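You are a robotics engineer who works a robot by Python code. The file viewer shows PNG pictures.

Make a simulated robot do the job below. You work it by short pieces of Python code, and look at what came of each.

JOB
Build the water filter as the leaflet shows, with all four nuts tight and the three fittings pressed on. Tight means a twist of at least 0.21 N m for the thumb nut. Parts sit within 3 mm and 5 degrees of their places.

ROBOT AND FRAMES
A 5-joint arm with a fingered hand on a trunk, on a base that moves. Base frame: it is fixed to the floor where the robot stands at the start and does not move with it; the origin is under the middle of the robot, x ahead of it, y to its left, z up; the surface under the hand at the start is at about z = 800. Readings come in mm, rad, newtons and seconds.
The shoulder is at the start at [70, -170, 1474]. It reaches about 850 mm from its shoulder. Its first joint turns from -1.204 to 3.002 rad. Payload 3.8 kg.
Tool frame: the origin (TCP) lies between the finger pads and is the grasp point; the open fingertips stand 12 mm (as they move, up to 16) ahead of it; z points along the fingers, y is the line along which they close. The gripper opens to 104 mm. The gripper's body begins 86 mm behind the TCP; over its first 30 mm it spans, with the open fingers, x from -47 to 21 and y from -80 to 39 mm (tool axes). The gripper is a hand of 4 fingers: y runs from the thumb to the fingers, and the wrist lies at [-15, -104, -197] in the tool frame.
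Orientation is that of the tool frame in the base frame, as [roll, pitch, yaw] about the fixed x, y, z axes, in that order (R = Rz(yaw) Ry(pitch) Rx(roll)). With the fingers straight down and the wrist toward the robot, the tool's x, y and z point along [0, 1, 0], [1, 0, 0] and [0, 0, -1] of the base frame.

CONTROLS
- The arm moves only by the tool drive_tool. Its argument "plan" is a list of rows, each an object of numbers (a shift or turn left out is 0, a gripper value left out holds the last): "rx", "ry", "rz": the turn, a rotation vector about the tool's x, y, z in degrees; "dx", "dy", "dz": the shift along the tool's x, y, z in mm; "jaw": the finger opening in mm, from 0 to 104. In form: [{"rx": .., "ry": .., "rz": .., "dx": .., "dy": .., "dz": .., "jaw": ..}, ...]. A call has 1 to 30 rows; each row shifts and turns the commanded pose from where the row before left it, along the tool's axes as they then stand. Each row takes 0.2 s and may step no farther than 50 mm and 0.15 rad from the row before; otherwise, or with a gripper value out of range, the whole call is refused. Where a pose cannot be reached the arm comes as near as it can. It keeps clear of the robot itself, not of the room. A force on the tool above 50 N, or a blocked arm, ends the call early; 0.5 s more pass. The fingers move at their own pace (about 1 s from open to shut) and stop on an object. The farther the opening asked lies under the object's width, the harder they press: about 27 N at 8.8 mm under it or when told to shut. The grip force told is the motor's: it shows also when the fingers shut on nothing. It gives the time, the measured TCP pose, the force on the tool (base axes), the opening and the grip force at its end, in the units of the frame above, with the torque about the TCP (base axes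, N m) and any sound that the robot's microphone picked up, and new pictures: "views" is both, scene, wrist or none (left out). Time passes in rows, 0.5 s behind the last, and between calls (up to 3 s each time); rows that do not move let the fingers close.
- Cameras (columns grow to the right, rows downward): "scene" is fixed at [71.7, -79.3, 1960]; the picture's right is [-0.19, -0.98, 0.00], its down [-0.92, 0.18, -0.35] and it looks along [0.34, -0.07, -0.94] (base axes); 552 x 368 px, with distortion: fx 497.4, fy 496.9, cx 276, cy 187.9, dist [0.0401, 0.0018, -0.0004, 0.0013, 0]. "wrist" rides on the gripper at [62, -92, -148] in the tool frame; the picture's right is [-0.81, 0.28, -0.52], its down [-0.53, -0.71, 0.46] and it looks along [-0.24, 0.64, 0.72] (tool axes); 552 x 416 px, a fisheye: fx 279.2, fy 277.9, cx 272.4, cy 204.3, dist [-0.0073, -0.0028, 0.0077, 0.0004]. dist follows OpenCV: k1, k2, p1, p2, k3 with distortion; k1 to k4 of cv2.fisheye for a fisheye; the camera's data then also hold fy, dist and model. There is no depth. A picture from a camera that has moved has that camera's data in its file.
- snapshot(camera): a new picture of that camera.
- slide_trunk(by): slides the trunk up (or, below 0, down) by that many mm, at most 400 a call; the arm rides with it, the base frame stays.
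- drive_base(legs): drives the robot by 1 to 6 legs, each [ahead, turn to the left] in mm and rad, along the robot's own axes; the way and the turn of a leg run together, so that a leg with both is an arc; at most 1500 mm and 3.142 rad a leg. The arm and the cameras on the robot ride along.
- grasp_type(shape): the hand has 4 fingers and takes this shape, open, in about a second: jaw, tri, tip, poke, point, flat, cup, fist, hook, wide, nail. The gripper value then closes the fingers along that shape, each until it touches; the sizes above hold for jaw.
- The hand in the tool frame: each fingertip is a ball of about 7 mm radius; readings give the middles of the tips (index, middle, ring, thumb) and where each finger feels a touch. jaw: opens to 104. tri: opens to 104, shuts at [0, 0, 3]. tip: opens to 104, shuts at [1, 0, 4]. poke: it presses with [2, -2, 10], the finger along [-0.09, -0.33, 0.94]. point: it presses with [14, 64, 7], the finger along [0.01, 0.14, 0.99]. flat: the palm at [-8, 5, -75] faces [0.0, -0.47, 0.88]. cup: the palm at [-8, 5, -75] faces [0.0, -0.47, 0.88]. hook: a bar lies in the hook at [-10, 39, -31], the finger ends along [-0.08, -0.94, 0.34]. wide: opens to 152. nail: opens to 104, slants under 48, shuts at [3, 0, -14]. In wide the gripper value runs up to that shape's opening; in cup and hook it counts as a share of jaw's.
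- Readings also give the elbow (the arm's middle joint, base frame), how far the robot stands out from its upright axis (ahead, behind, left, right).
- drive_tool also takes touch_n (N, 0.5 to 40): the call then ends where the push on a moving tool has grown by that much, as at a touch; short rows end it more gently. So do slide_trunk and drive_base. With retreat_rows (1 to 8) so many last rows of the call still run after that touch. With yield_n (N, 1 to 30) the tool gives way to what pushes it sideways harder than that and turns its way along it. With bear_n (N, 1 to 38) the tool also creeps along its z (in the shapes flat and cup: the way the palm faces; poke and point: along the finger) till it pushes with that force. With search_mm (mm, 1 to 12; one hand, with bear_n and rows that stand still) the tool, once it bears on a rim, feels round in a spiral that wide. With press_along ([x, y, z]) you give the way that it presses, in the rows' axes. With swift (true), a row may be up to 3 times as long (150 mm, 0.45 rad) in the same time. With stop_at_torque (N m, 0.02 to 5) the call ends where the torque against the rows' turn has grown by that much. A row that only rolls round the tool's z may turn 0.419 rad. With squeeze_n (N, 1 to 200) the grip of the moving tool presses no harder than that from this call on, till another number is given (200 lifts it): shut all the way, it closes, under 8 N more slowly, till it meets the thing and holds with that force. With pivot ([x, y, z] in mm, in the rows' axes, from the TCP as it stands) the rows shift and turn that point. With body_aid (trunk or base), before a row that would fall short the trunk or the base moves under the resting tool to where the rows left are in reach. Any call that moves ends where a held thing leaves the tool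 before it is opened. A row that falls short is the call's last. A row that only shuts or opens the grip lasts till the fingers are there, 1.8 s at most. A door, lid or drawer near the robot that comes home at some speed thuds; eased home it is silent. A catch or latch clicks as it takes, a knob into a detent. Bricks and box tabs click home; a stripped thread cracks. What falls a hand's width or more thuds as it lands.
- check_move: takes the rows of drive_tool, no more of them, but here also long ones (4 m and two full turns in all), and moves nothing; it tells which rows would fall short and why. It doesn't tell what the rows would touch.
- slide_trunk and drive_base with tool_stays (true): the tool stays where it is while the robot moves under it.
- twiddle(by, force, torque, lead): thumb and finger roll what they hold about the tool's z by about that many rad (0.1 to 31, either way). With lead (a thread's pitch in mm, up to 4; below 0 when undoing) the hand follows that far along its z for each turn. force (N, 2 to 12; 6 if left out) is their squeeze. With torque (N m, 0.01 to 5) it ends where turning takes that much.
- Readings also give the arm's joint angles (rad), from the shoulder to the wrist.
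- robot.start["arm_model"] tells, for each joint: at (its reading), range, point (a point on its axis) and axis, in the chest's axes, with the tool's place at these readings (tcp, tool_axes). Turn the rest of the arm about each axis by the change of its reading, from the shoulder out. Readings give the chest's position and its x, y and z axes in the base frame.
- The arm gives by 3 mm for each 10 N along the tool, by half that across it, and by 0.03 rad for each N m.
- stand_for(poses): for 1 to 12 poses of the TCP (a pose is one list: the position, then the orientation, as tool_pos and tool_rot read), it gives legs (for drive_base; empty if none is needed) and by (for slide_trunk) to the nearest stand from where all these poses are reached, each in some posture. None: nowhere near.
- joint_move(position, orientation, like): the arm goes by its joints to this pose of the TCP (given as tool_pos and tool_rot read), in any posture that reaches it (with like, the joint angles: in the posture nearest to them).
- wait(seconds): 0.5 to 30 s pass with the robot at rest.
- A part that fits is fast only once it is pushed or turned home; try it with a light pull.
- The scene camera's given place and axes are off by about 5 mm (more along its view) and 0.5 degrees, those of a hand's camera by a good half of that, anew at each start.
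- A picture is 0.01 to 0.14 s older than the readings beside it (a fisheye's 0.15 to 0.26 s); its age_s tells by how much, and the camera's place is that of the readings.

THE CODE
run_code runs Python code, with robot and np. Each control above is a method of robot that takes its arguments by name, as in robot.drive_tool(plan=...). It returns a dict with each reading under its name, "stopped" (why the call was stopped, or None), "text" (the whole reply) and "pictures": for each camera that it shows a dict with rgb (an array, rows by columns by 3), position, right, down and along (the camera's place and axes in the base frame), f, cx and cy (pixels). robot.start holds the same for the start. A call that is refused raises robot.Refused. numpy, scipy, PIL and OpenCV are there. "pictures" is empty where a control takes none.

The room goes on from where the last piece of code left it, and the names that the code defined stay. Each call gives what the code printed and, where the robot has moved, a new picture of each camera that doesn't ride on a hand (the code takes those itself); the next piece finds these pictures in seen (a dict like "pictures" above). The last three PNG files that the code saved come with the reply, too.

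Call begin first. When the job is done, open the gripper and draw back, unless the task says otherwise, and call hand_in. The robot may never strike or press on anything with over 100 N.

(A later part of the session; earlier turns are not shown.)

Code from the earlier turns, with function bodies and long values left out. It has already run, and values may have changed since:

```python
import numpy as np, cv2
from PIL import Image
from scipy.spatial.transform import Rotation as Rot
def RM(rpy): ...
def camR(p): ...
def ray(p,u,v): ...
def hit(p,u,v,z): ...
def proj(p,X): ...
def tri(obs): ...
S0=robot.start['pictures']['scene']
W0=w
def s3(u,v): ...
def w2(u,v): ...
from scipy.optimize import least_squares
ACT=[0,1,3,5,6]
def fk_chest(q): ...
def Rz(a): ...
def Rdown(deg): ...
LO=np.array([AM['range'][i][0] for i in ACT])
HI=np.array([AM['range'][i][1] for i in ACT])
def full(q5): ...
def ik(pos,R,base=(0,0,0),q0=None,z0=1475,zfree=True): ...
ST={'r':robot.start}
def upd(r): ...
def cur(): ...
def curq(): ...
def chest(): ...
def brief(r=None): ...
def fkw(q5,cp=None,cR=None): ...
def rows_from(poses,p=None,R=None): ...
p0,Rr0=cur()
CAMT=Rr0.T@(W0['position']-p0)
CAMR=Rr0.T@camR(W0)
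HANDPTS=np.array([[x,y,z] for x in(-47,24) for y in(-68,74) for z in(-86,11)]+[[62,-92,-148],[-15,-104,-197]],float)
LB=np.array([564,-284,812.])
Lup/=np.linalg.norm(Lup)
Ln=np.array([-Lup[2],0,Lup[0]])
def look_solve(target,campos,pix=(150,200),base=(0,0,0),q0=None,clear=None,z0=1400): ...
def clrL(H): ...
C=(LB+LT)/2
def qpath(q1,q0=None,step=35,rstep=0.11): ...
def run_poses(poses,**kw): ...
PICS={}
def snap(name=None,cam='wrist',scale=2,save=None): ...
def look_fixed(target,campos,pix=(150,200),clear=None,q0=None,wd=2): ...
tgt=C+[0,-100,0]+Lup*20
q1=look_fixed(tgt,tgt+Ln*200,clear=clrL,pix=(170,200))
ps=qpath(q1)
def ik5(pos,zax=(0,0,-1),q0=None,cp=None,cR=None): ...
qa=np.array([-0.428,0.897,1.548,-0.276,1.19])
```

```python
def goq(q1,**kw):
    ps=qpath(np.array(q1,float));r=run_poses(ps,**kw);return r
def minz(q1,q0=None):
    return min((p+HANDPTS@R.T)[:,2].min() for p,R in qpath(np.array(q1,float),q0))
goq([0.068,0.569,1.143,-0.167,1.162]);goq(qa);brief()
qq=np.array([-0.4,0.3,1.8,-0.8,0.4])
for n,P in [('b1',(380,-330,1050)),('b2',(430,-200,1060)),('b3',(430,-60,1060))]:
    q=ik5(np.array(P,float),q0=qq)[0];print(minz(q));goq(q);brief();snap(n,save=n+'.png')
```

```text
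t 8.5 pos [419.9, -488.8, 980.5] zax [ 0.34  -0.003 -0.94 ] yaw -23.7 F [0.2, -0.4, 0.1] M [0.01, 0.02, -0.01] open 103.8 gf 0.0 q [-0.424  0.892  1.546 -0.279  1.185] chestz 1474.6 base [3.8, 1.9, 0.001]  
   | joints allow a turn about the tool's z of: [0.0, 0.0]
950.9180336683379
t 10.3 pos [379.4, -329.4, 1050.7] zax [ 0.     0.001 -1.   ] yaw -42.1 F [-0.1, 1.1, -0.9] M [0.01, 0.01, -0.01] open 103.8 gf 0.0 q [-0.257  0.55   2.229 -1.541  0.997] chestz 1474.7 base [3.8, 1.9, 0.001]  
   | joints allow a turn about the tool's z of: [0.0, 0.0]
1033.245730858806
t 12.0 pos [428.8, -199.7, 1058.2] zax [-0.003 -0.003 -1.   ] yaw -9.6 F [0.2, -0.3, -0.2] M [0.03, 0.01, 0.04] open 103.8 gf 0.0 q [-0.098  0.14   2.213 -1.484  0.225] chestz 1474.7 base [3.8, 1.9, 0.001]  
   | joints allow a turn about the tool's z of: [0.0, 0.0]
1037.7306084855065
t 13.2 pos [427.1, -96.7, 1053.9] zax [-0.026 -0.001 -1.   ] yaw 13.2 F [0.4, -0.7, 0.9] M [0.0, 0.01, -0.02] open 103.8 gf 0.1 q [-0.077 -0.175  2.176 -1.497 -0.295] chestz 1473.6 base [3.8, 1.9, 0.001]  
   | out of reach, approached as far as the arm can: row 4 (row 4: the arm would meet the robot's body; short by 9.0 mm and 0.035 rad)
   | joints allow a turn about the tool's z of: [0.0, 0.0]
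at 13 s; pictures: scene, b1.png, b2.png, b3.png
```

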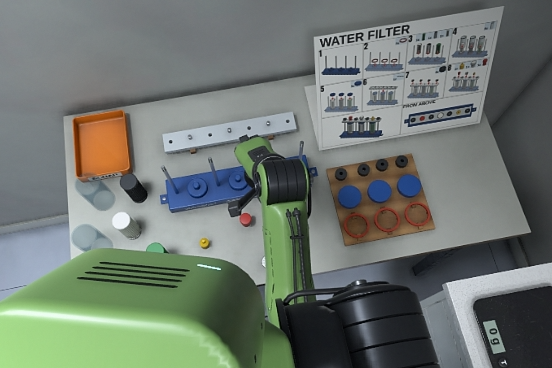

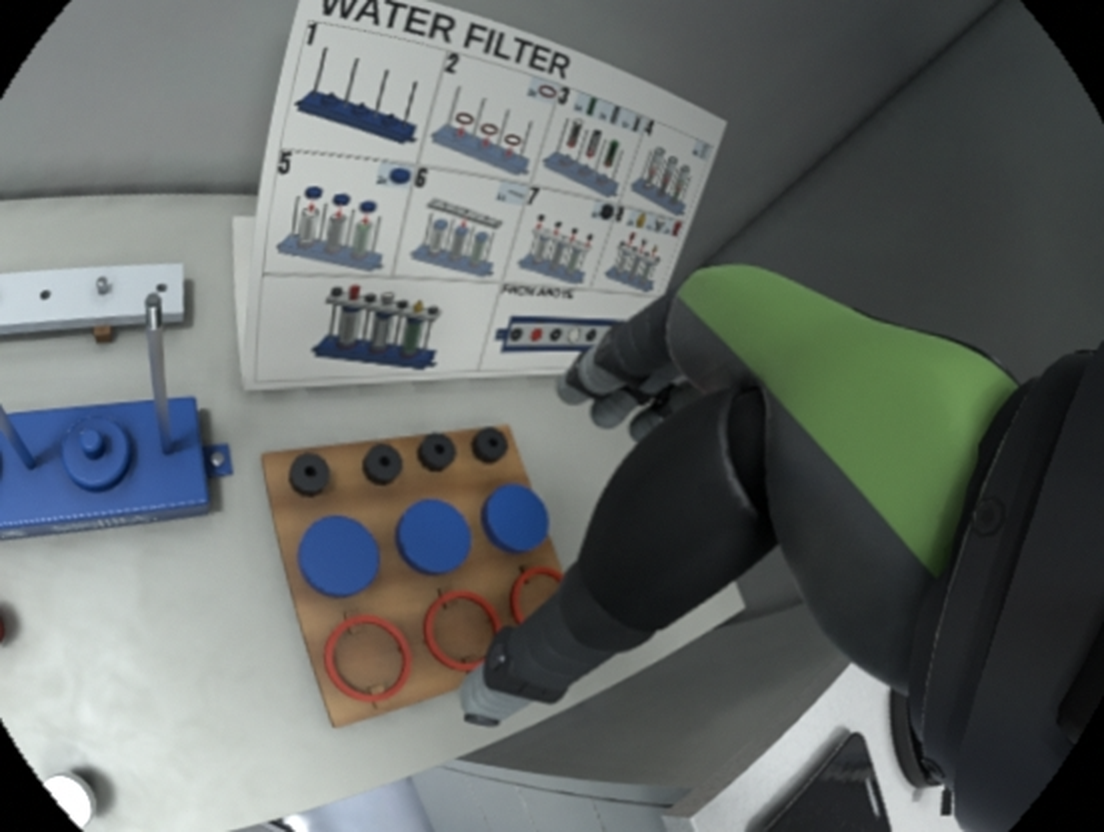

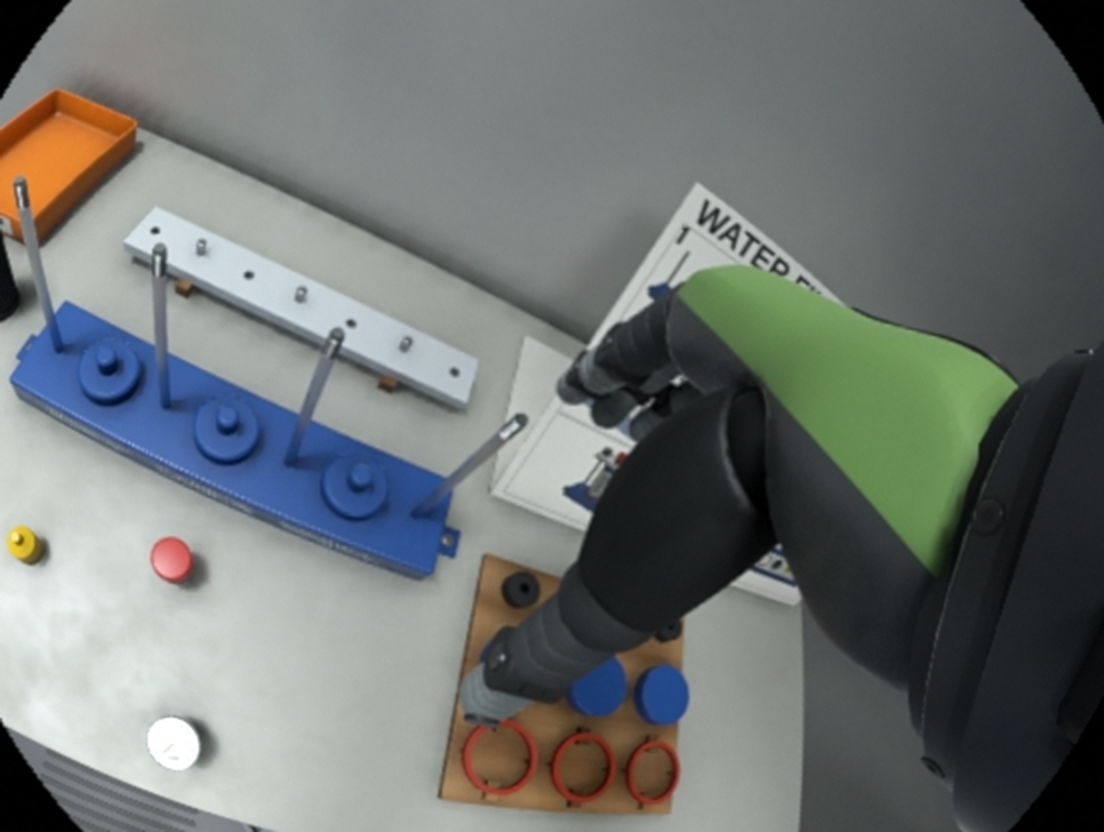

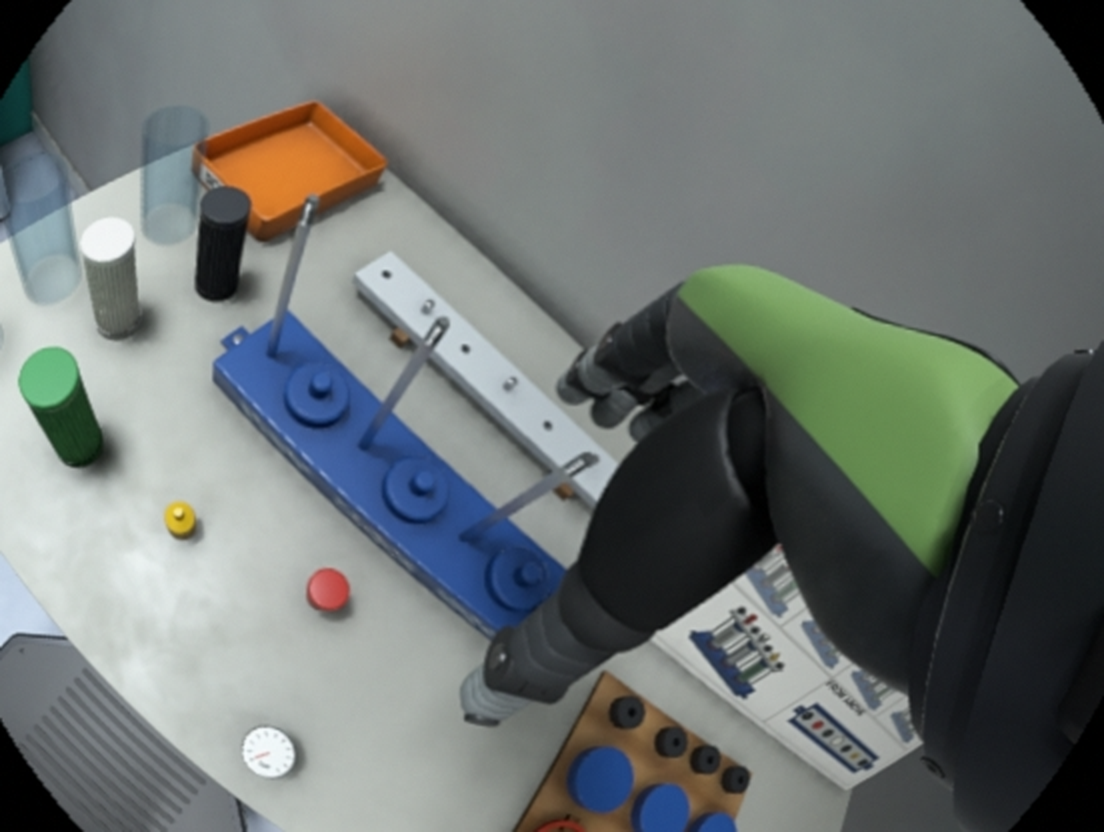

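```python
PICS['w0']=W0;W0['tool']=(p0,Rr0)
OBS={
'rod4t':{'w0':(402,27),'b1':(153,300),'b2':(521,419)},
'rod3t':{'b2':(338,333),'b3':(594,458)},
'rod2t':{'b2':(160,247),'b3':(443,322)},
'rod1t':{'b2':(20,183),'b3':(313,200)},
'rod1b':{'b2':(60,350),'b3':(271,354),'w0':(93,58)},
'rod2b':{'b2':(166,405),'b3':(365,444),'w0':(156,96)},
'rod3b':{'b2':(291,463),'b3':(466,538),'w0':(237,144),'b1':(31,465)},
'rod4b':{'b2':(420,512),'w0':(329,203),'b1':(168,447)},
'sp1':{'b2':(106,355),'b3':(322,381),'w0':(124,53)},
'sp2':{'b2':(227,416),'b3':(424,481),'w0':(197,95)},
'sp3':{'b2':(362,473),'b3':(534,571),'w0':(286,147),'b1':(91,438)},
'h1':{'b2':(155,230),'b3':(386,274),'w0':(193,22)},
'h2':{'b2':(249,275),'b3':(466,349)},
'h3':{'b2':(351,323),'b3':(548,425),'w0':(328,94),'b1':(45,294)},
'h4':{'b2':(455,372),'w0':(409,141),'b1':(161,288),'a1':(58,312)},
'nut1':{'w0':(413,295),'b1':(309,472),'b2':(521,588),'b3':(628,711),'a1':(98,523)},
'nut2':{'w0':(477,337),'b1':(383,462),'b3':(672,741),'a1':(194,545)},
'nut3':{'w0':(530,368),'b1':(437,450),'b3':(707,759),'a1':(276,555)},
'nut4':{'b1':(490,443),'b3':(738,778),'a1':(360,569)},
'cap1':{'w0':(381,354),'b1':(338,553),'b3':(601,778),'a1':(81,627)},
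'cap2':{'w0':(472,412),'b1':(434,534),'a1':(222,657)},
'cap3':{'w0':(559,467),'b1':(516,516),'b2':(662,694),'a1':(365,675)},
'ring1':{'w0':(326,440),'b1':(368,658),'b2':(499,757)},
'ring2':{'w0':(429,503),'b1':(463,630),'b2':(583,768)},
'ring3':{'w0':(527,559),'b2':(653,772)},
'red':{'w0':(106,172),'b2':(171,558),'b3':(328,589)},
'gauge':{'w0':(21,293),'b2':(174,742),'b3':(268,752)},
'yel':{'b2':(17,537),'b3':(179,513)},
}
X={}
for n,o in OBS.items():
    X[n],e=tri([(PICS[k],*w2(*v)) for k,v in o.items()]);print(n,X[n],e)
b3=PICS['b3']
for n,a,b in [('black',(386,545),(225,206)),('white',(363,659),(108,240)),('green',(467,750),(49,377)),('g1b',(312,600),(168,224)),('g1t',(262,560),(175,125)),('g2b',(305,740),(50,279)),('g2t',(252,711),(36,173))]:
    print(n,*tri([(S0,*s3(*a)),(b3,*w2(*b))]))
Sn=seen['scene']
print('foot',hit(Sn,414,268,20),hit(W0,*w2(403,705),20), 'edge',hit(Sn,262,284,800),hit(Sn,530,232,800),hit(Sn,70,258,800))
print('sidetable',tri([(Sn,443,284),(PICS['b1'],*w2(665,815))]))
print('base', [hit(W0,*w2(*a),300) for a in [(10,495),(110,572),(150,700),(90,825)]])
Image.fromarray(Sn['rgb'][230:,380:]).resize((172*6,138*6),Image.LANCZOS).save('c.png')
```

```text
rod4t [ 509.302 -213.682  994.516] [[0.0, -0.5], [1.5, 0.9], [-0.9, -0.8]]
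rod3t [ 501.027 -115.185 1006.077] [[0.1, -0.8], [-0.3, 0.7]]
rod2t [506.946 -15.636 997.582] [[0.0, -0.2], [-0.1, 0.2]]
rod1t [504.856  81.468 998.476] [[0.2, -1.2], [-0.5, 1.1]]
rod1b [506.988  83.242 838.084] [[0.4, -1.2], [0.5, 0.7], [-1.0, 0.3]]
rod2b [507.471 -15.621 838.722] [[0.5, -1.2], [-0.4, 0.9], [-0.4, 0.1]]
rod3b [ 506.781 -115.908  840.123] [[-0.2, -0.9], [0.0, 0.4], [-1.5, -0.2], [1.7, -0.6]]
rod4b [ 509.131 -215.057  839.017] [[-1.1, -0.1], [-0.1, -0.5], [1.4, -0.2]]
sp1 [509.019  35.923 861.268] [[0.4, -0.5], [-0.2, 0.3], [-0.2, 0.0]]
sp2 [507.97  -64.675 862.07 ] [[0.3, -0.1], [0.2, -0.2], [-0.4, 0.1]]
sp3 [ 509.32  -163.95   864.257] [[-0.0, -0.1], [-0.9, 0.0], [0.1, -0.7], [1.1, -0.1]]
h1 [649.945  87.746 828.39 ] [[0.5, -0.3], [-0.4, 0.3], [-0.1, -0.1]]
h2 [643.909 -15.233 835.802] [[0.1, -0.4], [-0.1, 0.3]]
h3 [ 648.259 -113.574  831.684] [[0.2, -0.4], [-0.2, -0.0], [-0.4, -0.2], [0.7, 0.1]]
h4 [ 649.058 -213.764  831.838] [[0.2, -0.5], [-0.7, 0.4], [1.2, -0.9], [-0.9, 0.4]]
nut1 [ 483.743 -312.943  828.924] [[-0.4, 0.6], [0.8, -0.6], [0.1, -0.5], [0.8, -0.6], [-1.6, 1.7]]
nut2 [ 484.253 -370.388  828.789] [[-0.3, 0.5], [0.4, -0.8], [1.0, -0.7], [-1.4, 1.8]]
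nut3 [ 487.601 -417.329  829.743] [[-0.2, 0.3], [0.6, -0.7], [0.7, -0.6], [-1.3, 1.8]]
nut4 [ 487.713 -467.053  829.161] [[0.5, -0.7], [0.4, -0.3], [-1.0, 1.7]]
cap1 [ 422.833 -319.312  828.009] [[-0.3, 0.5], [0.6, -0.4], [0.9, -1.1], [-1.2, 1.8]]
cap2 [ 423.072 -393.209  829.153] [[0.2, 0.3], [0.2, -0.9], [-1.0, 0.9]]
cap3 [ 422.167 -466.45   829.915] [[0.0, 0.4], [0.3, -0.6], [0.3, -0.3], [-1.1, 0.9]]
ring1 [ 348.56  -319.677  824.621] [[-0.9, -0.1], [1.1, -0.5], [-0.4, -0.1]]
ring2 [ 348.411 -393.423  825.531] [[-0.8, -0.1], [1.0, -0.5], [-0.4, -0.0]]
ring3 [ 349.436 -468.568  824.358] [[0.2, -0.1], [-0.2, 0.1]]
red [410.696 -65.361 839.879] [[-0.8, 0.3], [0.1, -0.6], [0.6, 0.2]]
gauge [ 301.216 -101.789  836.365] [[-0.7, 0.4], [-0.5, -0.5], [1.0, 0.2]]
yel [375.738  40.127 834.814] [[0.0, -0.6], [-0.2, 0.5]]
black [524.419 169.906 914.808] [[-0.3, 1.7], [2.5, -0.9]]
white [438.454 192.465 917.216] [[0.2, 1.4], [1.8, -1.5]]
green [355.346 123.495 927.546] [[0.5, 0.7], [0.7, -1.5]]
g1b [527.065 251.976 827.053] [[-0.0, 1.5], [1.7, -1.0]]
g1t [526.062 254.214 931.998] [[0.0, 0.1], [0.2, -0.1]]
g2b [410.869 262.339 833.669] [[0.6, 1.6], [1.6, -1.9]]
g2t [414.245 268.046 932.954] [[-0.1, -0.6], [-0.7, 0.6]]
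foot [ 340.653 -681.245   20.   ] [ 321.904 -660.933   20.   ] edge [263.663 -83.947 800.   ] [ 264.11  -732.516  800.   ] [411.42  347.083 800.   ]
sidetable (array([ 172.427, -454.6  ,  895.038]), [[-1.9, 1.7], [2.5, -2.9]])
base [array([234.919,  82.729, 300.   ]), array([ 241.256, -116.837,  300.   ]), array([ 118.861, -253.618,  300.   ]), array([ -90.088, -251.178,  300.   ])]
at 13 s; pictures: c.png
```

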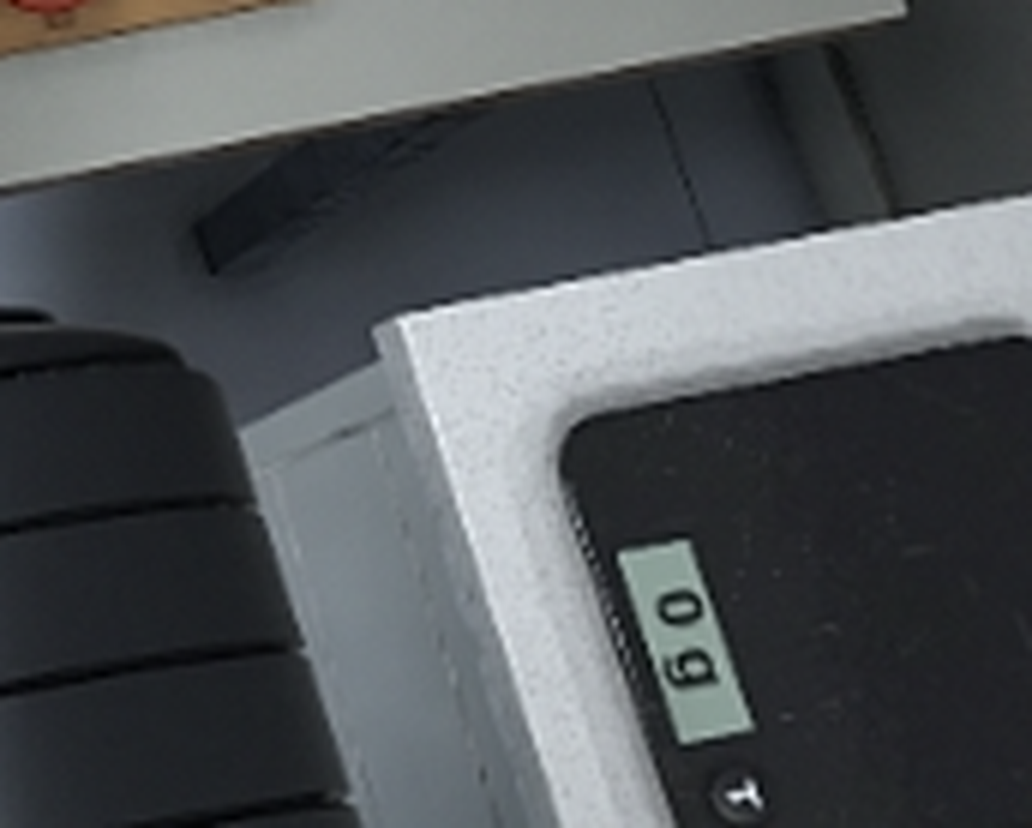

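```python
def yawof(R): return np.degrees(np.arctan2(R[1,1],R[0,1]))
def line5(P,zax=(0,0,-1),step=30,q0=None,verbose=False):
    """straight TCP line to P with the given tool z; yaw follows what the arm can do"""
    p,R=cur();q=curq() if q0 is None else q0
    pm,Rm,_=fkw(curq());off=p-pm
    P=np.array(P,float);zax=np.array(zax,float);zax/=np.linalg.norm(zax);z0=R[:,2]
    n=max(1,int(np.ceil(np.linalg.norm(P-p)/step)),int(np.ceil(np.linalg.norm(zax-z0)/0.08)))
    while True:
        out=[];qq=q.copy();lR=R;ok=True
        for t in np.arange(1,n+1)/n:
            pt=p+(P-p)*t;zt=z0+(zax-z0)*t
            qq,e,a,y=ik5(pt-off,zt,qq)
            if e>1 or a>.5: raise RuntimeError(f'no IK at {pt} {e} {a} {qq}')
            Rt=fkw(qq)[1]
            if np.linalg.norm(Rot.from_matrix(lR.T@Rt).as_rotvec())>0.13: ok=False;break
            out.append((pt,Rt));lR=Rt
        if ok:break
        n+=max(1,n//3)
        if n>120: raise RuntimeError('jump')
    if verbose:print('end q',qq,'yaw',y)
    return out
def mv(P,zax=(0,0,-1),step=30,quiet=False,**kw):
    r=run_poses(line5(P,zax,step),**kw)
    if not quiet:brief()
    return r
_b=brief
def brief(r=None):
    r=r or ST['r'];R=RM(r['tool_rot'])
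    print('t',r['time'],'pos',r['tool_pos'],'z',R[:,2],'yaw %.1f'%yawof(R),'F',r['wrist_force'],'M',r['moment'],'op',r['opening'],'gf',r['grasp_force'],'q',np.array(r['joint angles'])[ACT],'cz',r['chest position'][2],('STOP: '+str(r['stopped'])) if r['stopped'] else '')
    known=('time','tool_pos','tool_rot','wrist_force','moment','opening','grasp_force','shape','fingertips','joint angles','elbow','trunk travel','robot x','stands out','chest','joints allow')
    for l in r['text'].split('\n'):
        if l and not l.startswith(known): print('   |',l)
mv((400,-160,1040))
r=upd(robot.grasp_type(shape='tri'));print(r['fingertips'])
mv((400,-170,900));snap('c1',save='c1.png')
mv((400,-260,900));snap('c2',save='c2.png')
mv((350,-340,880));snap('c3',save='c3.png')
```

```text
t 14.2 pos [399.5, -160.4, 1040.0] z [ 0.01   0.001 -1.   ] yaw -1.1 F [-1.1, -0.8, -0.2] M [-0.01, 0.0, 0.01] op 103.8 gf 0.1 q [-0.215  0.017  2.25  -1.382  0.028] cz 1475.3 
[[7.6, 57.9, 3.4], [-9.3, 59.0, 4.2], [-25.7, -7.2, -50.8], [-0.3, -59.6, 1.3]]
t 16.5 pos [400.0, -169.5, 898.0] z [-0.004  0.002 -1.   ] yaw -2.2 F [0.1, -0.3, -1.3] M [0.0, 0.02, 0.0] op 102.2 gf 0.1 q [-0.253  0.035  1.78  -0.887  0.059] cz 1473.1 
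t 17.8 pos [399.3, -261.2, 899.8] z [-0.003 -0.    -1.   ] yaw -15.1 F [0.1, -0.1, 0.4] M [0.02, -0.03, 0.02] op 102.2 gf 0.1 q [-0.258  0.248  1.759 -0.89   0.403] cz 1474.0 
t 19.2 pos [351.1, -338.9, 880.8] z [ 0.001  0.002 -1.   ] yaw -24.5 F [1.3, -0.1, 0.1] M [-0.01, 0.04, 0.01] op 102.2 gf 0.0 q [-0.384  0.436  1.705 -0.764  0.71 ] cz 1473.5
at 19 s; pictures: scene, c1.png, c2.png, c3.png
```

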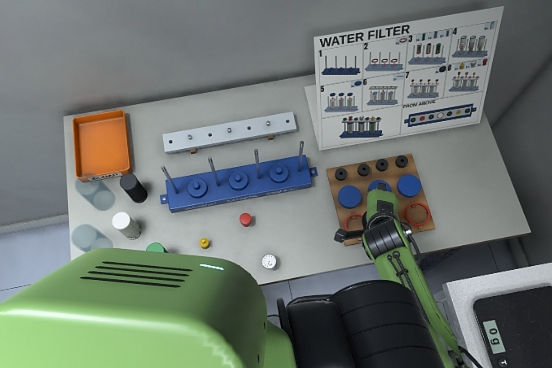

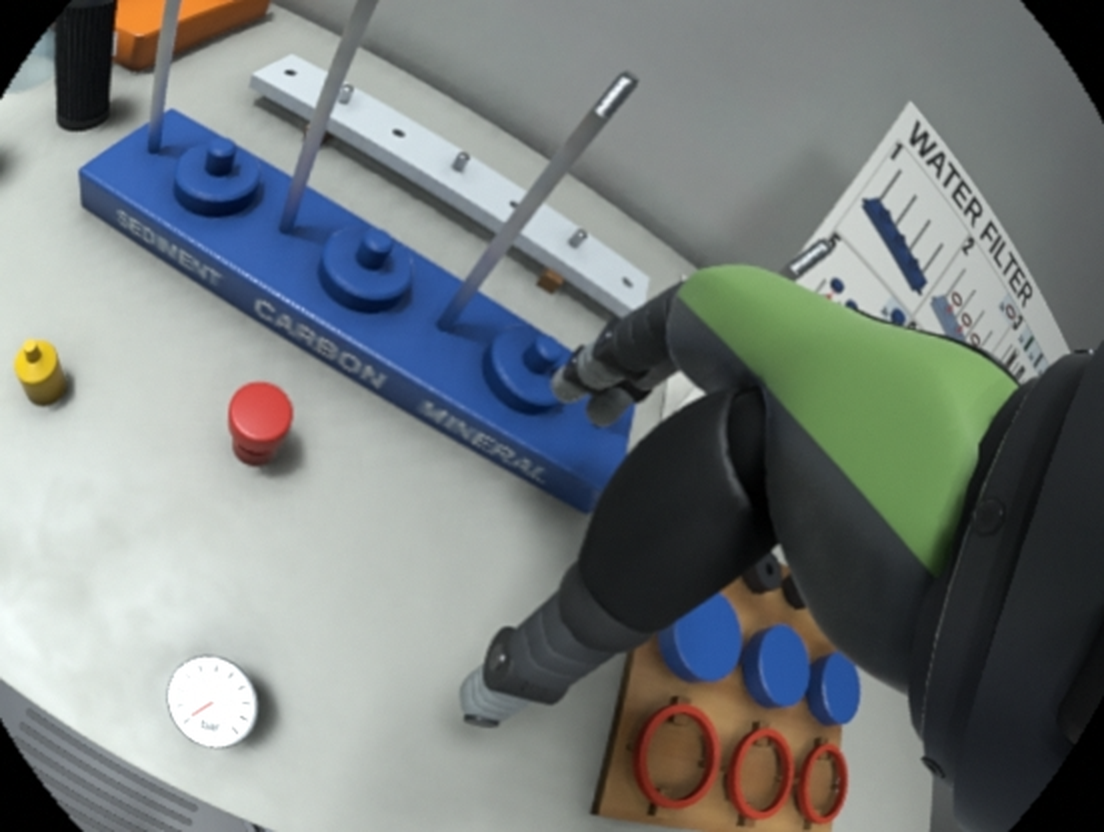

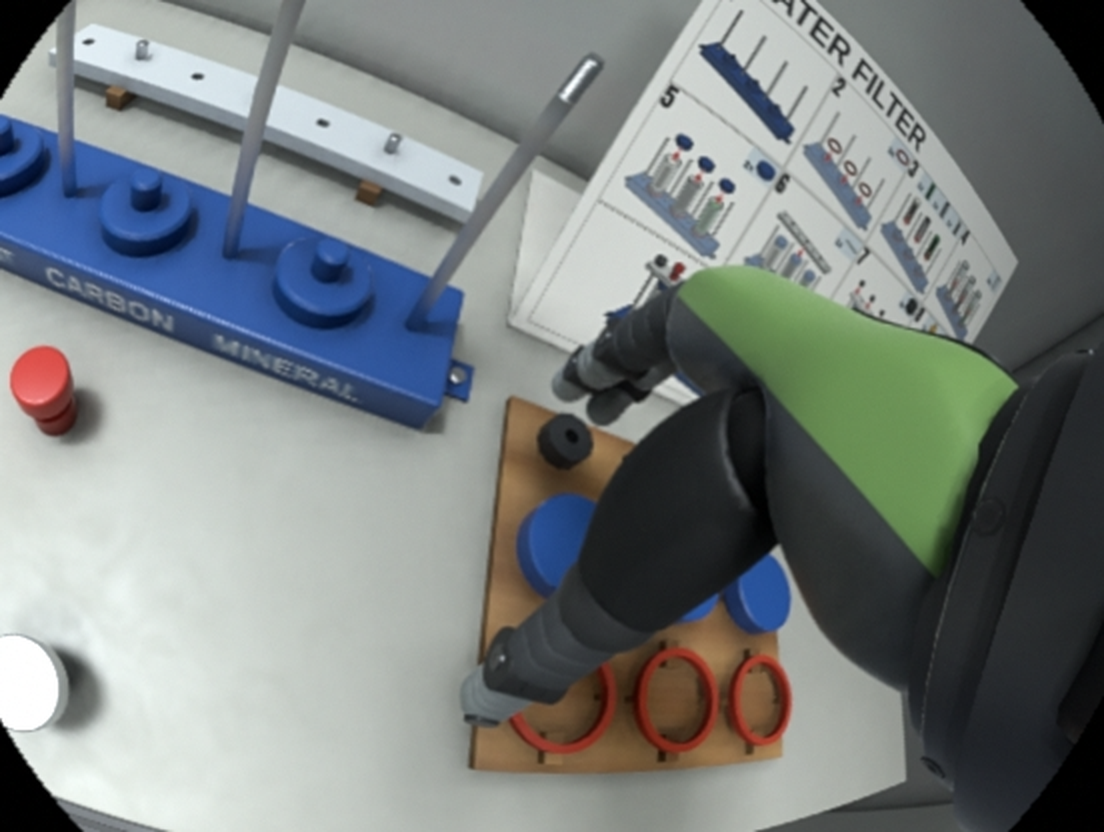

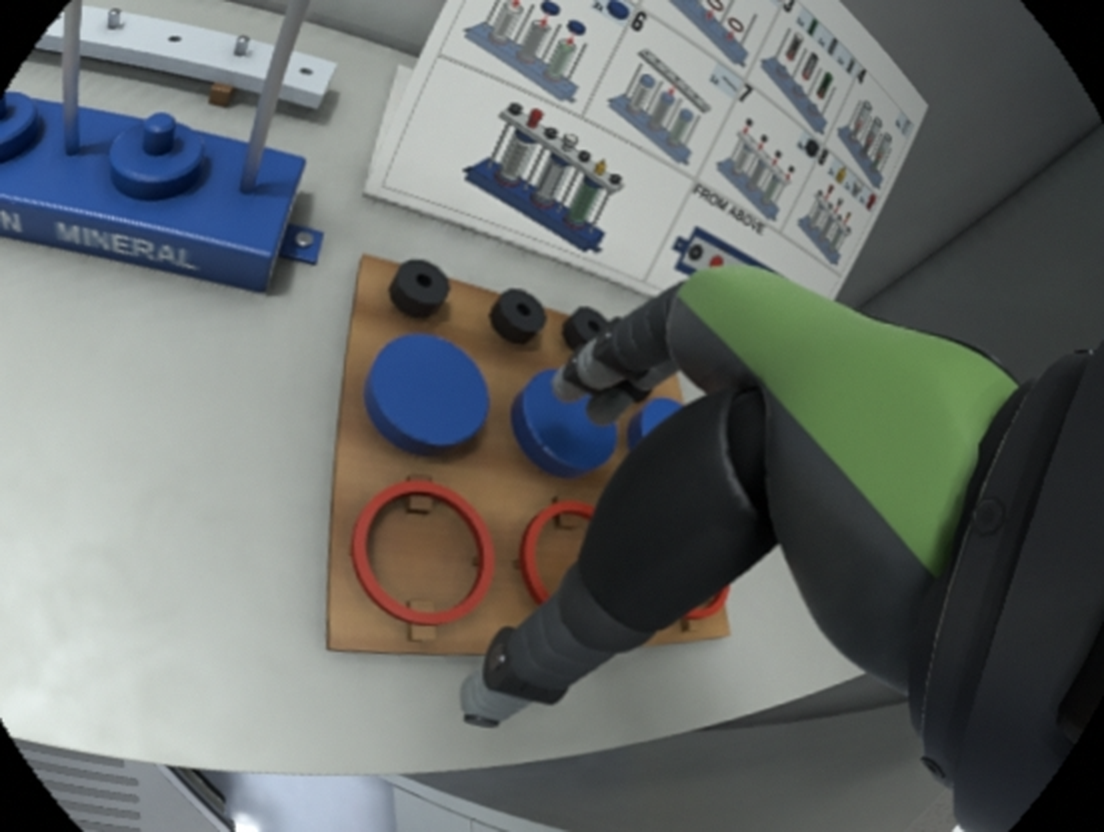

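```python
from PIL import ImageDraw
def circ(c,r,n=72,a0=0,a1=360):
    t=np.radians(np.linspace(a0,a1,n));return np.c_[c[0]+r*np.cos(t),c[1]+r*np.sin(t),np.full(n,c[2],float)]
def crop(p,cen,half=45,scale=8,curves=(),pts=(),gamma=1.0,ticks=True):
    if len(cen)==3: cen=proj(p,cen)[0]
    if np.isscalar(half):half=(half,half)
    u0=int(round(cen[0]-half[0]));v0=int(round(cen[1]-half[1]))
    a=p['rgb']
    if gamma!=1: a=(255*(a/255.)**gamma).astype(np.uint8)
    im=Image.fromarray(a).crop((u0,v0,u0+2*half[0],v0+2*half[1])).resize((2*half[0]*scale,2*half[1]*scale),Image.BICUBIC)
    d=ImageDraw.Draw(im)
    T=lambda uv:((uv[:,0]-u0+.5)*scale,(uv[:,1]-v0+.5)*scale)
    for i,cv in enumerate(curves):
        x,y=T(proj(p,cv))
        col=[(255,255,0),(0,255,0),(255,0,255),(0,255,255)][i%4]
        for a_,b_ in zip(x,y): d.rectangle([a_-.5,b_-.5,a_+.5,b_+.5],fill=col)
    for q in pts:
        x,y=T(proj(p,q));d.line([x[0]-5,y[0],x[0]+5,y[0]],fill=(0,255,0));d.line([x[0],y[0]-5,x[0],y[0]+5],fill=(0,255,0))
    if ticks:
        for u in range((u0//10+1)*10,u0+2*half[0],10):
            x=(u-u0+.5)*scale;d.line([x,0,x,6],fill=(255,255,0));d.text((x-8,7),str(u),fill=(255,255,0))
        for v in range((v0//10+1)*10,v0+2*half[1],10):
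            y=(v-v0+.5)*scale;d.line([0,y,6,y],fill=(255,255,0));d.text((8,y-5),str(v),fill=(255,255,0))
    return im
def grid(ims,cols,name):
    w_=max(i.width for i in ims);h_=max(i.height for i in ims);rows=(len(ims)+cols-1)//cols
    G=Image.new('RGB',(w_*cols,h_*rows))
    for k,i in enumerate(ims):G.paste(i,((k%cols)*w_,(k//cols)*h_))
    G.save(name)
grid([crop(PICS['c3'],X['ring1'],50,6),crop(PICS['c1'],X['ring1'],50,6),crop(PICS['c2'],X['sp3']-[0,0,15],50,6),crop(PICS['c3'],X['sp3']-[0,0,15],50,6),crop(PICS['c3'],X['nut1']-[15,0,0],50,6,gamma=.6),crop(PICS['c2'],X['rod4t'],50,6)],3,'g.png')
```

```text
at 19 s; pictures: g.png
```

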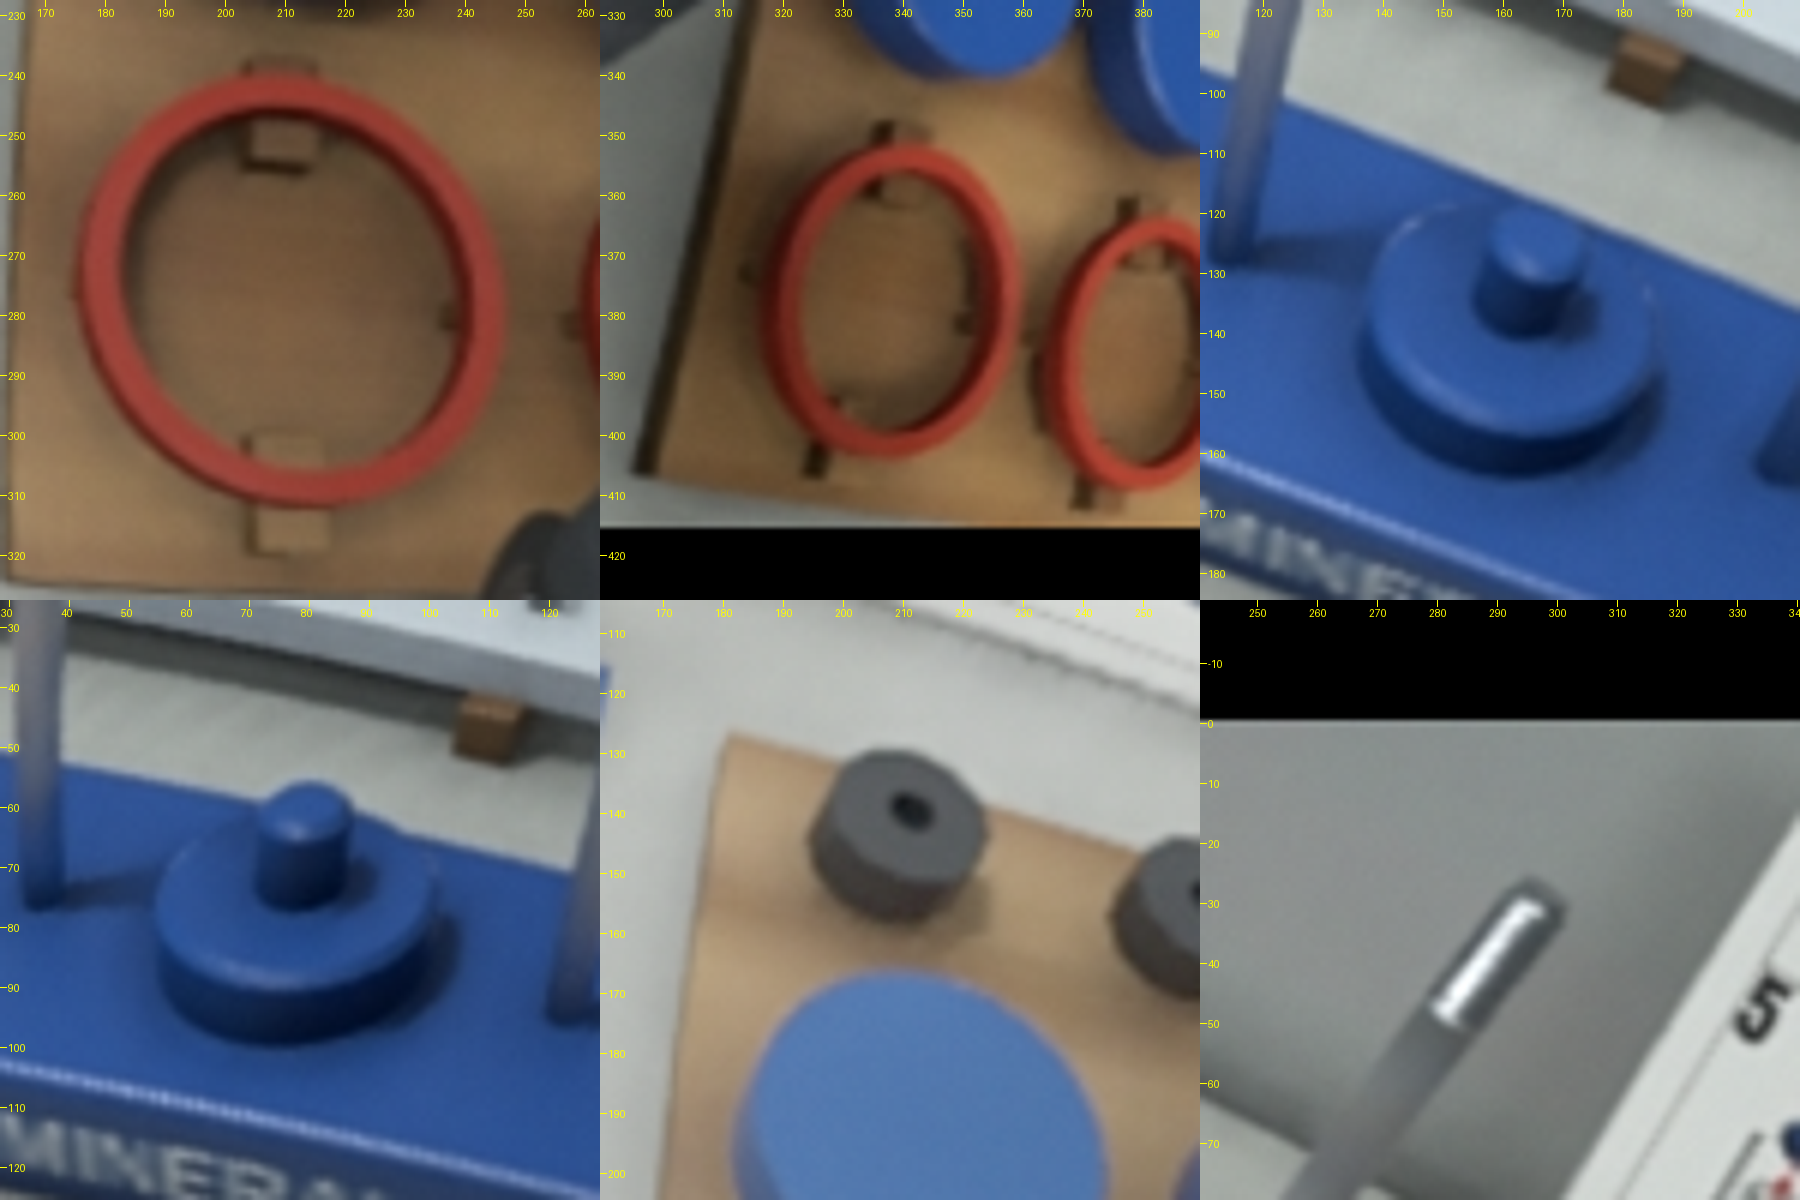

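```python
from scipy.ndimage import map_coordinates, gaussian_filter
HM=np.zeros((416,552),np.uint8)
cv2.fillPoly(HM,[np.array([(272,192),(290,160),(335,135),(360,126),(400,135),(500,172),(552,165),(552,416),(470,416),(448,350),(410,320),(385,283),(325,325),(285,355),(245,370),(225,355),(238,310),(280,280),(290,240),(300,220),(280,208)])],1)
yy,xx=np.mgrid[:416,:552];HM[np.hypot(xx-272.4,yy-204.3)>292]=1;HM[:3]=1;HM[-3:]=1;HM[:,:3]=1;HM[:,-3:]=1
def samp(p,P3,ch=None):
    uv=proj(p,P3.reshape(-1,3));a=p['rgb'].astype(np.float32)
    o=np.stack([map_coordinates(a[...,c],[uv[:,1],uv[:,0]],order=1,mode='nearest') for c in range(3)],-1).reshape(P3.shape)
    m=map_coordinates(HM,[uv[:,1],uv[:,0]],order=0,cval=1).reshape(P3.shape[:-1])
    return o,m
def plane_grid(c,e1,e2,h,s):
    g=np.arange(-h,h+1e-6,s);return c+g[None,:,None]*e1+g[:,None,None]*e2
def track(c,e1,e2,h,names,ref=None,s=0.5,srch=6,minc=0.8):
    n=np.cross(e1,e2);views=[]
    for k in names:
        p=PICS[k];d=p['position']-c;dist=np.linalg.norm(d);ca=abs(d@n)/dist
        if ca<0.35:continue
        if (c-p['position'])@p['along']<0.3*dist: continue
        im,m=samp(p,plane_grid(c,e1,e2,h+srch,s))
        k_=int(srch/s/2)
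        if m[k_:-k_,k_:-k_].any():continue
        views.append((ca/dist,k,im))
    if len(views)<2:return {}
    views.sort(key=lambda v:-v[0]);k_=int(round(srch/s))
    T=cv2.GaussianBlur(views[0][2],(0,0),1.2)[k_:-k_,k_:-k_];out={views[0][1]:proj(PICS[views[0][1]],c)[0]}
    for _,k,im in views[1:]:
        M=cv2.matchTemplate(im,T,cv2.TM_CCOEFF_NORMED);j,i=np.unravel_index(M.argmax(),M.shape)
        if M.max()<minc or min(i,j)==0 or max(i,j)==M.shape[0]-1:continue
        di=.5*(M[j,i-1]-M[j,i+1])/(M[j,i-1]-2*M[j,i]+M[j,i+1]);dj=.5*(M[j-1,i]-M[j+1,i])/(M[j-1,i]-2*M[j,i]+M[j+1,i])
        out[k]=proj(PICS[k],c+(i+di-k_)*s*e1+(j+dj-k_)*s*e2)[0]
    return out
ex,ey,ez=np.eye(3)
names=['w0','a1','a2','a3','b1','b2','b3','c1','c2','c3']
# leaflet plane
Lb,_=tri([(PICS['w0'],*w2(415,236)),(PICS['a1'],*w2(89,433)),(PICS['b1'],*w2(243,389)),(PICS['c2'],*w2(508,323)),(PICS['c3'],*w2(365,194))])
Lt,_=tri([(PICS['w0'],*w2(937,266)),(PICS['a1'],*w2(727,209)),(PICS['b1'],*w2(727,122)),(PICS['c2'],*w2(1018,262)),(PICS['c3'],*w2(928,105)),(PICS['a3'],*s3(335,232))])
Ltl,_=tri([(PICS['a2'],*s3(37,289)),(PICS['b2'],*w2(697,182)),(PICS['c1'],*w2(910,101))])
print(Lb,Lt,Ltl)
l1=(Lt-Ltl)/np.linalg.norm(Lt-Ltl);l2=Ltl-Lb;l2-=l1*(l2@l1);l2/=np.linalg.norm(l2)
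FE=[]
for a in np.arange(30,420,32):
    for b in np.arange(30,290,32):
        c=Lb+a*l1+b*l2
        im,m=samp(PICS['b1'],plane_grid(c,l1,l2,16,.5));g=im.mean(-1);gy,gx=np.gradient(gaussian_filter(g,2))
        ev=np.linalg.eigvalsh(np.cov(np.c_[gx.ravel(),gy.ravel()].T))[0]
        if ev<0.8:continue
        o=track(c,l1,l2,16,names)
        if len(o)>=3:FE.append(('L',c,o))
print(len(FE))
for n,h in [('h1',8),('h2',8),('h3',8),('h4',8),('nut1',7),('nut2',7),('nut3',7),('nut4',7),('ring1',32),('ring2',32),('ring3',32),('gauge',14)]:
    o=track(X[n],ex,ey,h,names,srch=4,minc=.7);print(n,list(o))
    if len(o)>=2:FE.append((n,X[n],o))
for y in (55,20,-45,-85,-145,-185):
    c=np.array([466,y,822.]);o=track(c,ey,ez,13,names,srch=5,minc=.7);print(y,list(o))
    if len(o)>=3:FE.append(('txt',c,o))
```

```text
[ 564.221 -278.829  810.114] [ 702.052 -694.401 1071.155] [ 710.331 -279.194 1068.685]
77
h1 ['b3', 'b2', 'c1', 'w0']
h2 ['b2', 'b3']
h3 ['b2', 'b1', 'b3', 'w0']
h4 ['b1', 'b2', 'a1', 'w0']
nut1 ['a1', 'c3', 'b1', 'w0', 'b3']
nut2 ['a1', 'c3', 'b1', 'w0', 'b3']
nut3 ['a1', 'b1', 'w0', 'b3']
nut4 ['a1', 'b1', 'b3']
ring1 ['w0', 'b1']
ring2 ['w0']
ring3 ['c2', 'b2']
gauge ['c1', 'b3', 'b2']
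55 []
20 ['c1', 'w0']
-45 ['c1', 'w0']
-85 ['c1', 'w0']
-145 ['c3', 'c2', 'w0']
-185 ['c3', 'c2', 'w0']
at 19 s; pictures: none, as the robot has not moved
```

```python
for k in names:
    p=PICS[k];pp,RR=p['tool'];p['pos0']=p.get('pos0',np.array(p['position']));p['R0']=p.get('R0',camR(p))
    print(k,RR.T@(p['pos0']-pp),np.degrees(Rot.from_matrix(CAMR.T@RR.T@p['R0']).as_rotvec()))
def setcam(p,cal,d=None):
    R=p['R0']@Rot.from_rotvec(cal[3:6]).as_matrix();c=p['pos0']+p['R0']@cal[:3]
    if d is not None:
        R=Rot.from_rotvec(d[3:]).as_matrix()@R;c=c+d[:3]
    q=dict(p);q['position']=c;q['right'],q['down'],q['along']=R.T
    return q
def BA(FE,names,sp=0.4,sr=0.001):
    nF=len(FE);nI=len(names)
    idx={k:[(i,f[2][k]) for i,f in enumerate(FE) if k in f[2]] for k in names}
    def f(x):
        cal=np.r_[x[:3],x[3:6]/1000];D=x[6:6+6*nI].reshape(-1,6);P=x[6+6*nI:].reshape(-1,3);res=[]
        for j,k in enumerate(names):
            if not idx[k]:continue
            c=setcam(PICS[k],cal,np.r_[D[j,:3],D[j,3:]/1000])
            res.append(((proj(c,P[[i for i,_ in idx[k]]])-np.array([u for _,u in idx[k]]))/0.2).ravel())
        return np.r_[np.concatenate(res),(D[:,:3]/sp).ravel(),(D[:,3:]/1000/sr).ravel(),x[:3]/3,x[3:6]/6]
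    x0=np.r_[np.zeros(6+6*nI),np.array([f_[1] for f_ in FE]).ravel()]
    s=least_squares(f,x0,loss='soft_l1',max_nfev=40)
    cov=np.linalg.inv(s.jac.T@s.jac)
    nres=len(s.fun)-6*nI-6
    print('rms px',0.2*np.sqrt(np.mean(s.fun[:nres]**2)),'med',0.2*np.median(abs(s.fun[:nres])),'cal',s.x[:6],'sd',np.sqrt(np.diag(cov))[:6])
    return np.r_[s.x[:3],s.x[3:6]/1000],s.x[6:6+6*nI].reshape(-1,6),s.x[6+6*nI:].reshape(-1,3)
CAL,D,P=BA(FE,names)
print(D)
for f_,p_ in zip(FE,P):
    if f_[0]!='L':print(f_[0],p_)
```

```text
w0 [  61.379  -91.037 -148.808] [0. 0. 0.]
a1 [  60.434  -91.351 -149.051] [0.228 0.061 0.111]
a2 [  61.871  -91.609 -148.767] [-0.114  0.142 -0.006]
a3 [  61.021  -92.074 -147.809] [-0.03   0.082  0.133]
b1 [  62.216  -93.235 -149.083] [-0.126  0.212  0.023]
b2 [  60.154  -92.298 -148.842] [-0.096  0.075  0.103]
b3 [  62.707  -93.75  -147.838] [0.024 0.18  0.149]
c1 [  60.896  -92.057 -149.449] [-0.101  0.057  0.007]
c2 [  61.694  -92.311 -149.823] [-0.013  0.197  0.093]
c3 [  61.476  -92.347 -149.715] [-0.041  0.069  0.133]
rms px 0.05158383236540055 med 0.026289580581419614 cal [-2.93   0.308  6.203  0.712 -0.038 -1.042] sd [0.694 0.744 1.387 1.33  1.118 1.911]
[[ 0.04  -0.062  0.016  0.56   0.126 -1.504]
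 [-2.632  0.446  0.098  1.274  2.797  2.054]
 [ 0.424 -0.111  0.085  0.825 -0.035 -1.283]
 [-0.07   0.129  0.222 -0.211 -0.144  0.374]
 [ 0.077 -0.363 -0.271 -0.304 -2.874  0.288]
 [ 0.627  0.323  0.069  0.836 -1.969 -4.139]
 [ 0.775 -0.531  0.032 -3.078 -0.718  0.154]
 [-0.639  0.069  3.457 -0.235 -0.565  1.479]
 [ 0.05   1.365 -0.415 -0.115  0.823  4.717]
 [-0.675 -0.92  -1.017 -1.06   1.828 -0.377]]
h1 [649.839  85.839 826.467]
h2 [652.886 -13.962 825.229]
h3 [ 653.077 -113.839  825.878]
h4 [ 653.402 -215.392  826.105]
nut1 [ 483.194 -313.157  826.847]
nut2 [ 483.617 -370.116  826.969]
nut3 [ 487.422 -416.636  827.145]
nut4 [ 487.145 -465.582  827.526]
ring1 [ 351.53  -318.939  818.509]
ring3 [ 354.125 -467.087  818.107]
gauge [ 303.54  -101.298  830.762]
txt [ 472.439 -144.25   808.891]
txt [ 472.143 -185.253  809.332]
at 19 s; pictures: none, as the robot has not moved
```

```python
def show():
    p=snap();pp,RR=cur();print(ST['r']['time'],pp,ST['r']['tool_rot'],curq(),ST['r']['chest position'],'cam',p['position'],p['along'],p['age_s'],'fk',fkw(curq())[0]);return p
A=show();
r=robot.snapshot(camera='wrist');print(r['text'])
upd(robot.wait(seconds=1));B=show()
upd(robot.wait(seconds=1));C_=show()
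def shift(A,B):
    a=cv2.cvtColor(A['rgb'],cv2.COLOR_RGB2GRAY).astype(np.float32)[20:200,40:260];b=cv2.cvtColor(B['rgb'],cv2.COLOR_RGB2GRAY).astype(np.float32)[20:200,40:260]
    return cv2.findTransformECC(a,b,np.eye(2,3,dtype=np.float32),cv2.MOTION_TRANSLATION)[1][:,2]
print(shift(PICS['c3'],A),shift(A,B),shift(B,C_))
for i in range(4):
    upd(robot.drive_tool(plan=[dict(dz=0)]));D_=show();print(shift(C_,D_))
```

```text
19.2 [ 351.1 -338.9  880.8] [-3.142, -0.002, 1.143] [-0.384  0.436  1.705 -0.764  0.71 ] [0.0, 1.8, 1473.5] cam [ 292.4 -244.9 1030.6] [ 0.486 -0.488 -0.725] 0.18 fk [ 350.844 -336.768  880.475]
taken
20.2 [ 351.6 -339.   881.1] [3.14, -0.002, 1.143] [-0.384  0.436  1.705 -0.764  0.709] [-0.1, 1.5, 1473.5] cam [ 292.8 -244.9 1030.9] [ 0.487 -0.488 -0.725] 0.177 fk [ 350.778 -336.976  880.433]
21.2 [ 351.5 -338.9  881.1] [-3.142, -0.001, 1.143] [-0.384  0.436  1.705 -0.764  0.709] [-0.1, 1.6, 1473.5] cam [ 292.7 -244.8 1030.8] [ 0.486 -0.488 -0.725] 0.174 fk [ 350.778 -336.935  880.467]
[-0.003 -0.001] [0.216 0.855] [ 0.093 -0.042]
21.4 [ 351.5 -338.9  881.1] [-3.142, -0.001, 1.143] [-0.384  0.436  1.705 -0.764  0.709] [-0.1, 1.6, 1473.5] cam [ 292.7 -244.8 1030.8] [ 0.486 -0.488 -0.725] 0.19 fk [ 350.778 -336.935  880.467]
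[-0.03  -0.009]
21.7 [ 351.5 -338.9  881.1] [-3.142, -0.001, 1.143] [-0.384  0.436  1.705 -0.764  0.709] [-0.1, 1.6, 1473.5] cam [ 292.7 -244.8 1030.8] [ 0.486 -0.488 -0.725] 0.189 fk [ 350.778 -336.935  880.467]
[-0.038 -0.031]
22.0 [ 351.5 -338.9  881.1] [-3.142, -0.001, 1.143] [-0.384  0.436  1.705 -0.764  0.709] [-0.1, 1.6, 1473.5] cam [ 292.7 -244.8 1030.8] [ 0.486 -0.488 -0.725] 0.188 fk [ 350.778 -336.935  880.467]
[-0.054 -0.007]
22.3 [ 351.6 -338.9  881.1] [3.14, -0.001, 1.143] [-0.384  0.436  1.705 -0.764  0.709] [-0.1, 1.6, 1473.5] cam [ 292.8 -244.8 1030.9] [ 0.486 -0.488 -0.725] 0.187 fk [ 350.778 -336.935  880.467]
[-0.036  0.001]
at 22 s; pictures: scene
```

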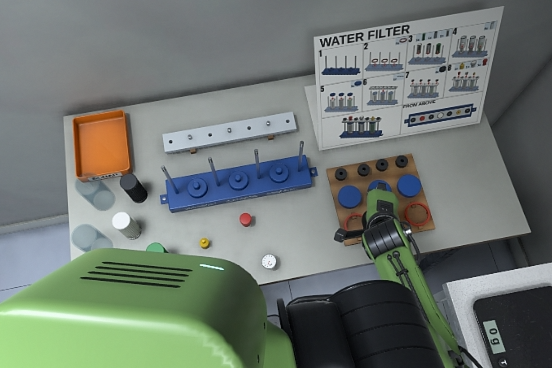

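```python
CAL=np.zeros(6)
def snap(name=None,cam='wrist',scale=2,save=None,wait=1.0):
    if wait: upd(robot.wait(seconds=wait))
    p=dict(robot.snapshot(camera=cam)['pictures'][cam]);p['tool']=cur();p['q']=curq();p['tips']=np.array(ST['r']['fingertips'])
    p['pos0']=np.array(p['position']);p['R0']=camR(p)
    if cam=='wrist':p=setcam(p,CAL)
    if name:PICS[name]=p
    if save:
        im=Image.fromarray(p['rgb']);im.resize((im.width*scale,im.height*scale),Image.LANCZOS).save(save)
    return p
snap('d0')
plan=[((380,-400,890),(0,0,-1)),((430,-470,900),(0.2,0,-1)),((480,-470,950),(0.6,-0.1,-.8)),((440,-380,960),(0.6,0.3,-.8)),((330,-330,950),(0.4,0.45,-.8)),((330,-330,900),(0.5,0,-.8)),((380,-250,900),(0.2,0.2,-1)),((400,-165,900),(0,0,-1)),((400,-165,930),(0.6,0,-.8)),((360,-200,1000),(0,-0.3,-1)),((420,-160,1050),(0,0,-1)),((400,-330,1040),(0,0,-1))]
ok=[]
for i,(P_,z_) in enumerate(plan):
    try:
        ps=line5(P_,z_)
    except RuntimeError as e:
        print(i,e);continue
    H=np.concatenate([p+HANDPTS@R.T for p,R in ps])
    dl=((H-LB)@Ln).min();dr=min(np.hypot(H[H[:,2]<1010][:,0]-509,H[H[:,2]<1010][:,1]-y).min() if (H[:,2]<1010).any() else 999 for y in(-215,-115))
    c=robot.check_move(plan=rows_from(ps)[:30])['text'].split('\n')[0]
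    print(i,'leaf',dl.round(),'rod',round(dr),'minz',H[:,2].min().round(),c[:80])
    if dl<35 or dr<25 or H[:,2].min()<852 or 'every' not in c: print('skip');continue
    run_poses(ps);snap('d%d'%(i+1));ok.append('d%d'%(i+1))
brief()
grid([Image.fromarray(PICS[k]['rgb']) for k in ['d0']+ok],4,'g.png')
```

```text
0 leaf 129.0 rod 174 minz 873.0 every row is in reach
1 leaf 99.0 rod 211 minz 873.0 every row is in reach
2 leaf 95.0 rod 224 minz 875.0 every row is in reach
3 leaf 108.0 rod 163 minz 898.0 every row is in reach
4 leaf 147.0 rod 151 minz 899.0 every row is in reach
5 leaf 199.0 rod 139 minz 853.0 every row is in reach
6 leaf 137.0 rod 68 minz 858.0 every row is in reach
7 leaf 116.0 rod 36 minz 873.0 every row is in reach
8 leaf 119.0 rod 34 minz 880.0 every row is in reach
9 leaf 164.0 rod 44 minz 889.0 every row is in reach
10 leaf 172.0 rod 53 minz 994.0 every row is in reach
11 leaf 172.0 rod 999 minz 1029.0 every row is in reach
t 55.5 pos [400.4, -329.0, 1039.4] z [ 0.003  0.003 -1.   ] yaw -40.4 F [0.3, -0.3, 0.3] M [-0.05, 0.0, 0.02] op 102.2 gf 0.1 q [-0.206  0.513  2.147 -1.485  0.932] cz 1473.9 
   | mean force: [0.12, 0.23, 0.07]
at 55 s; pictures: scene
```

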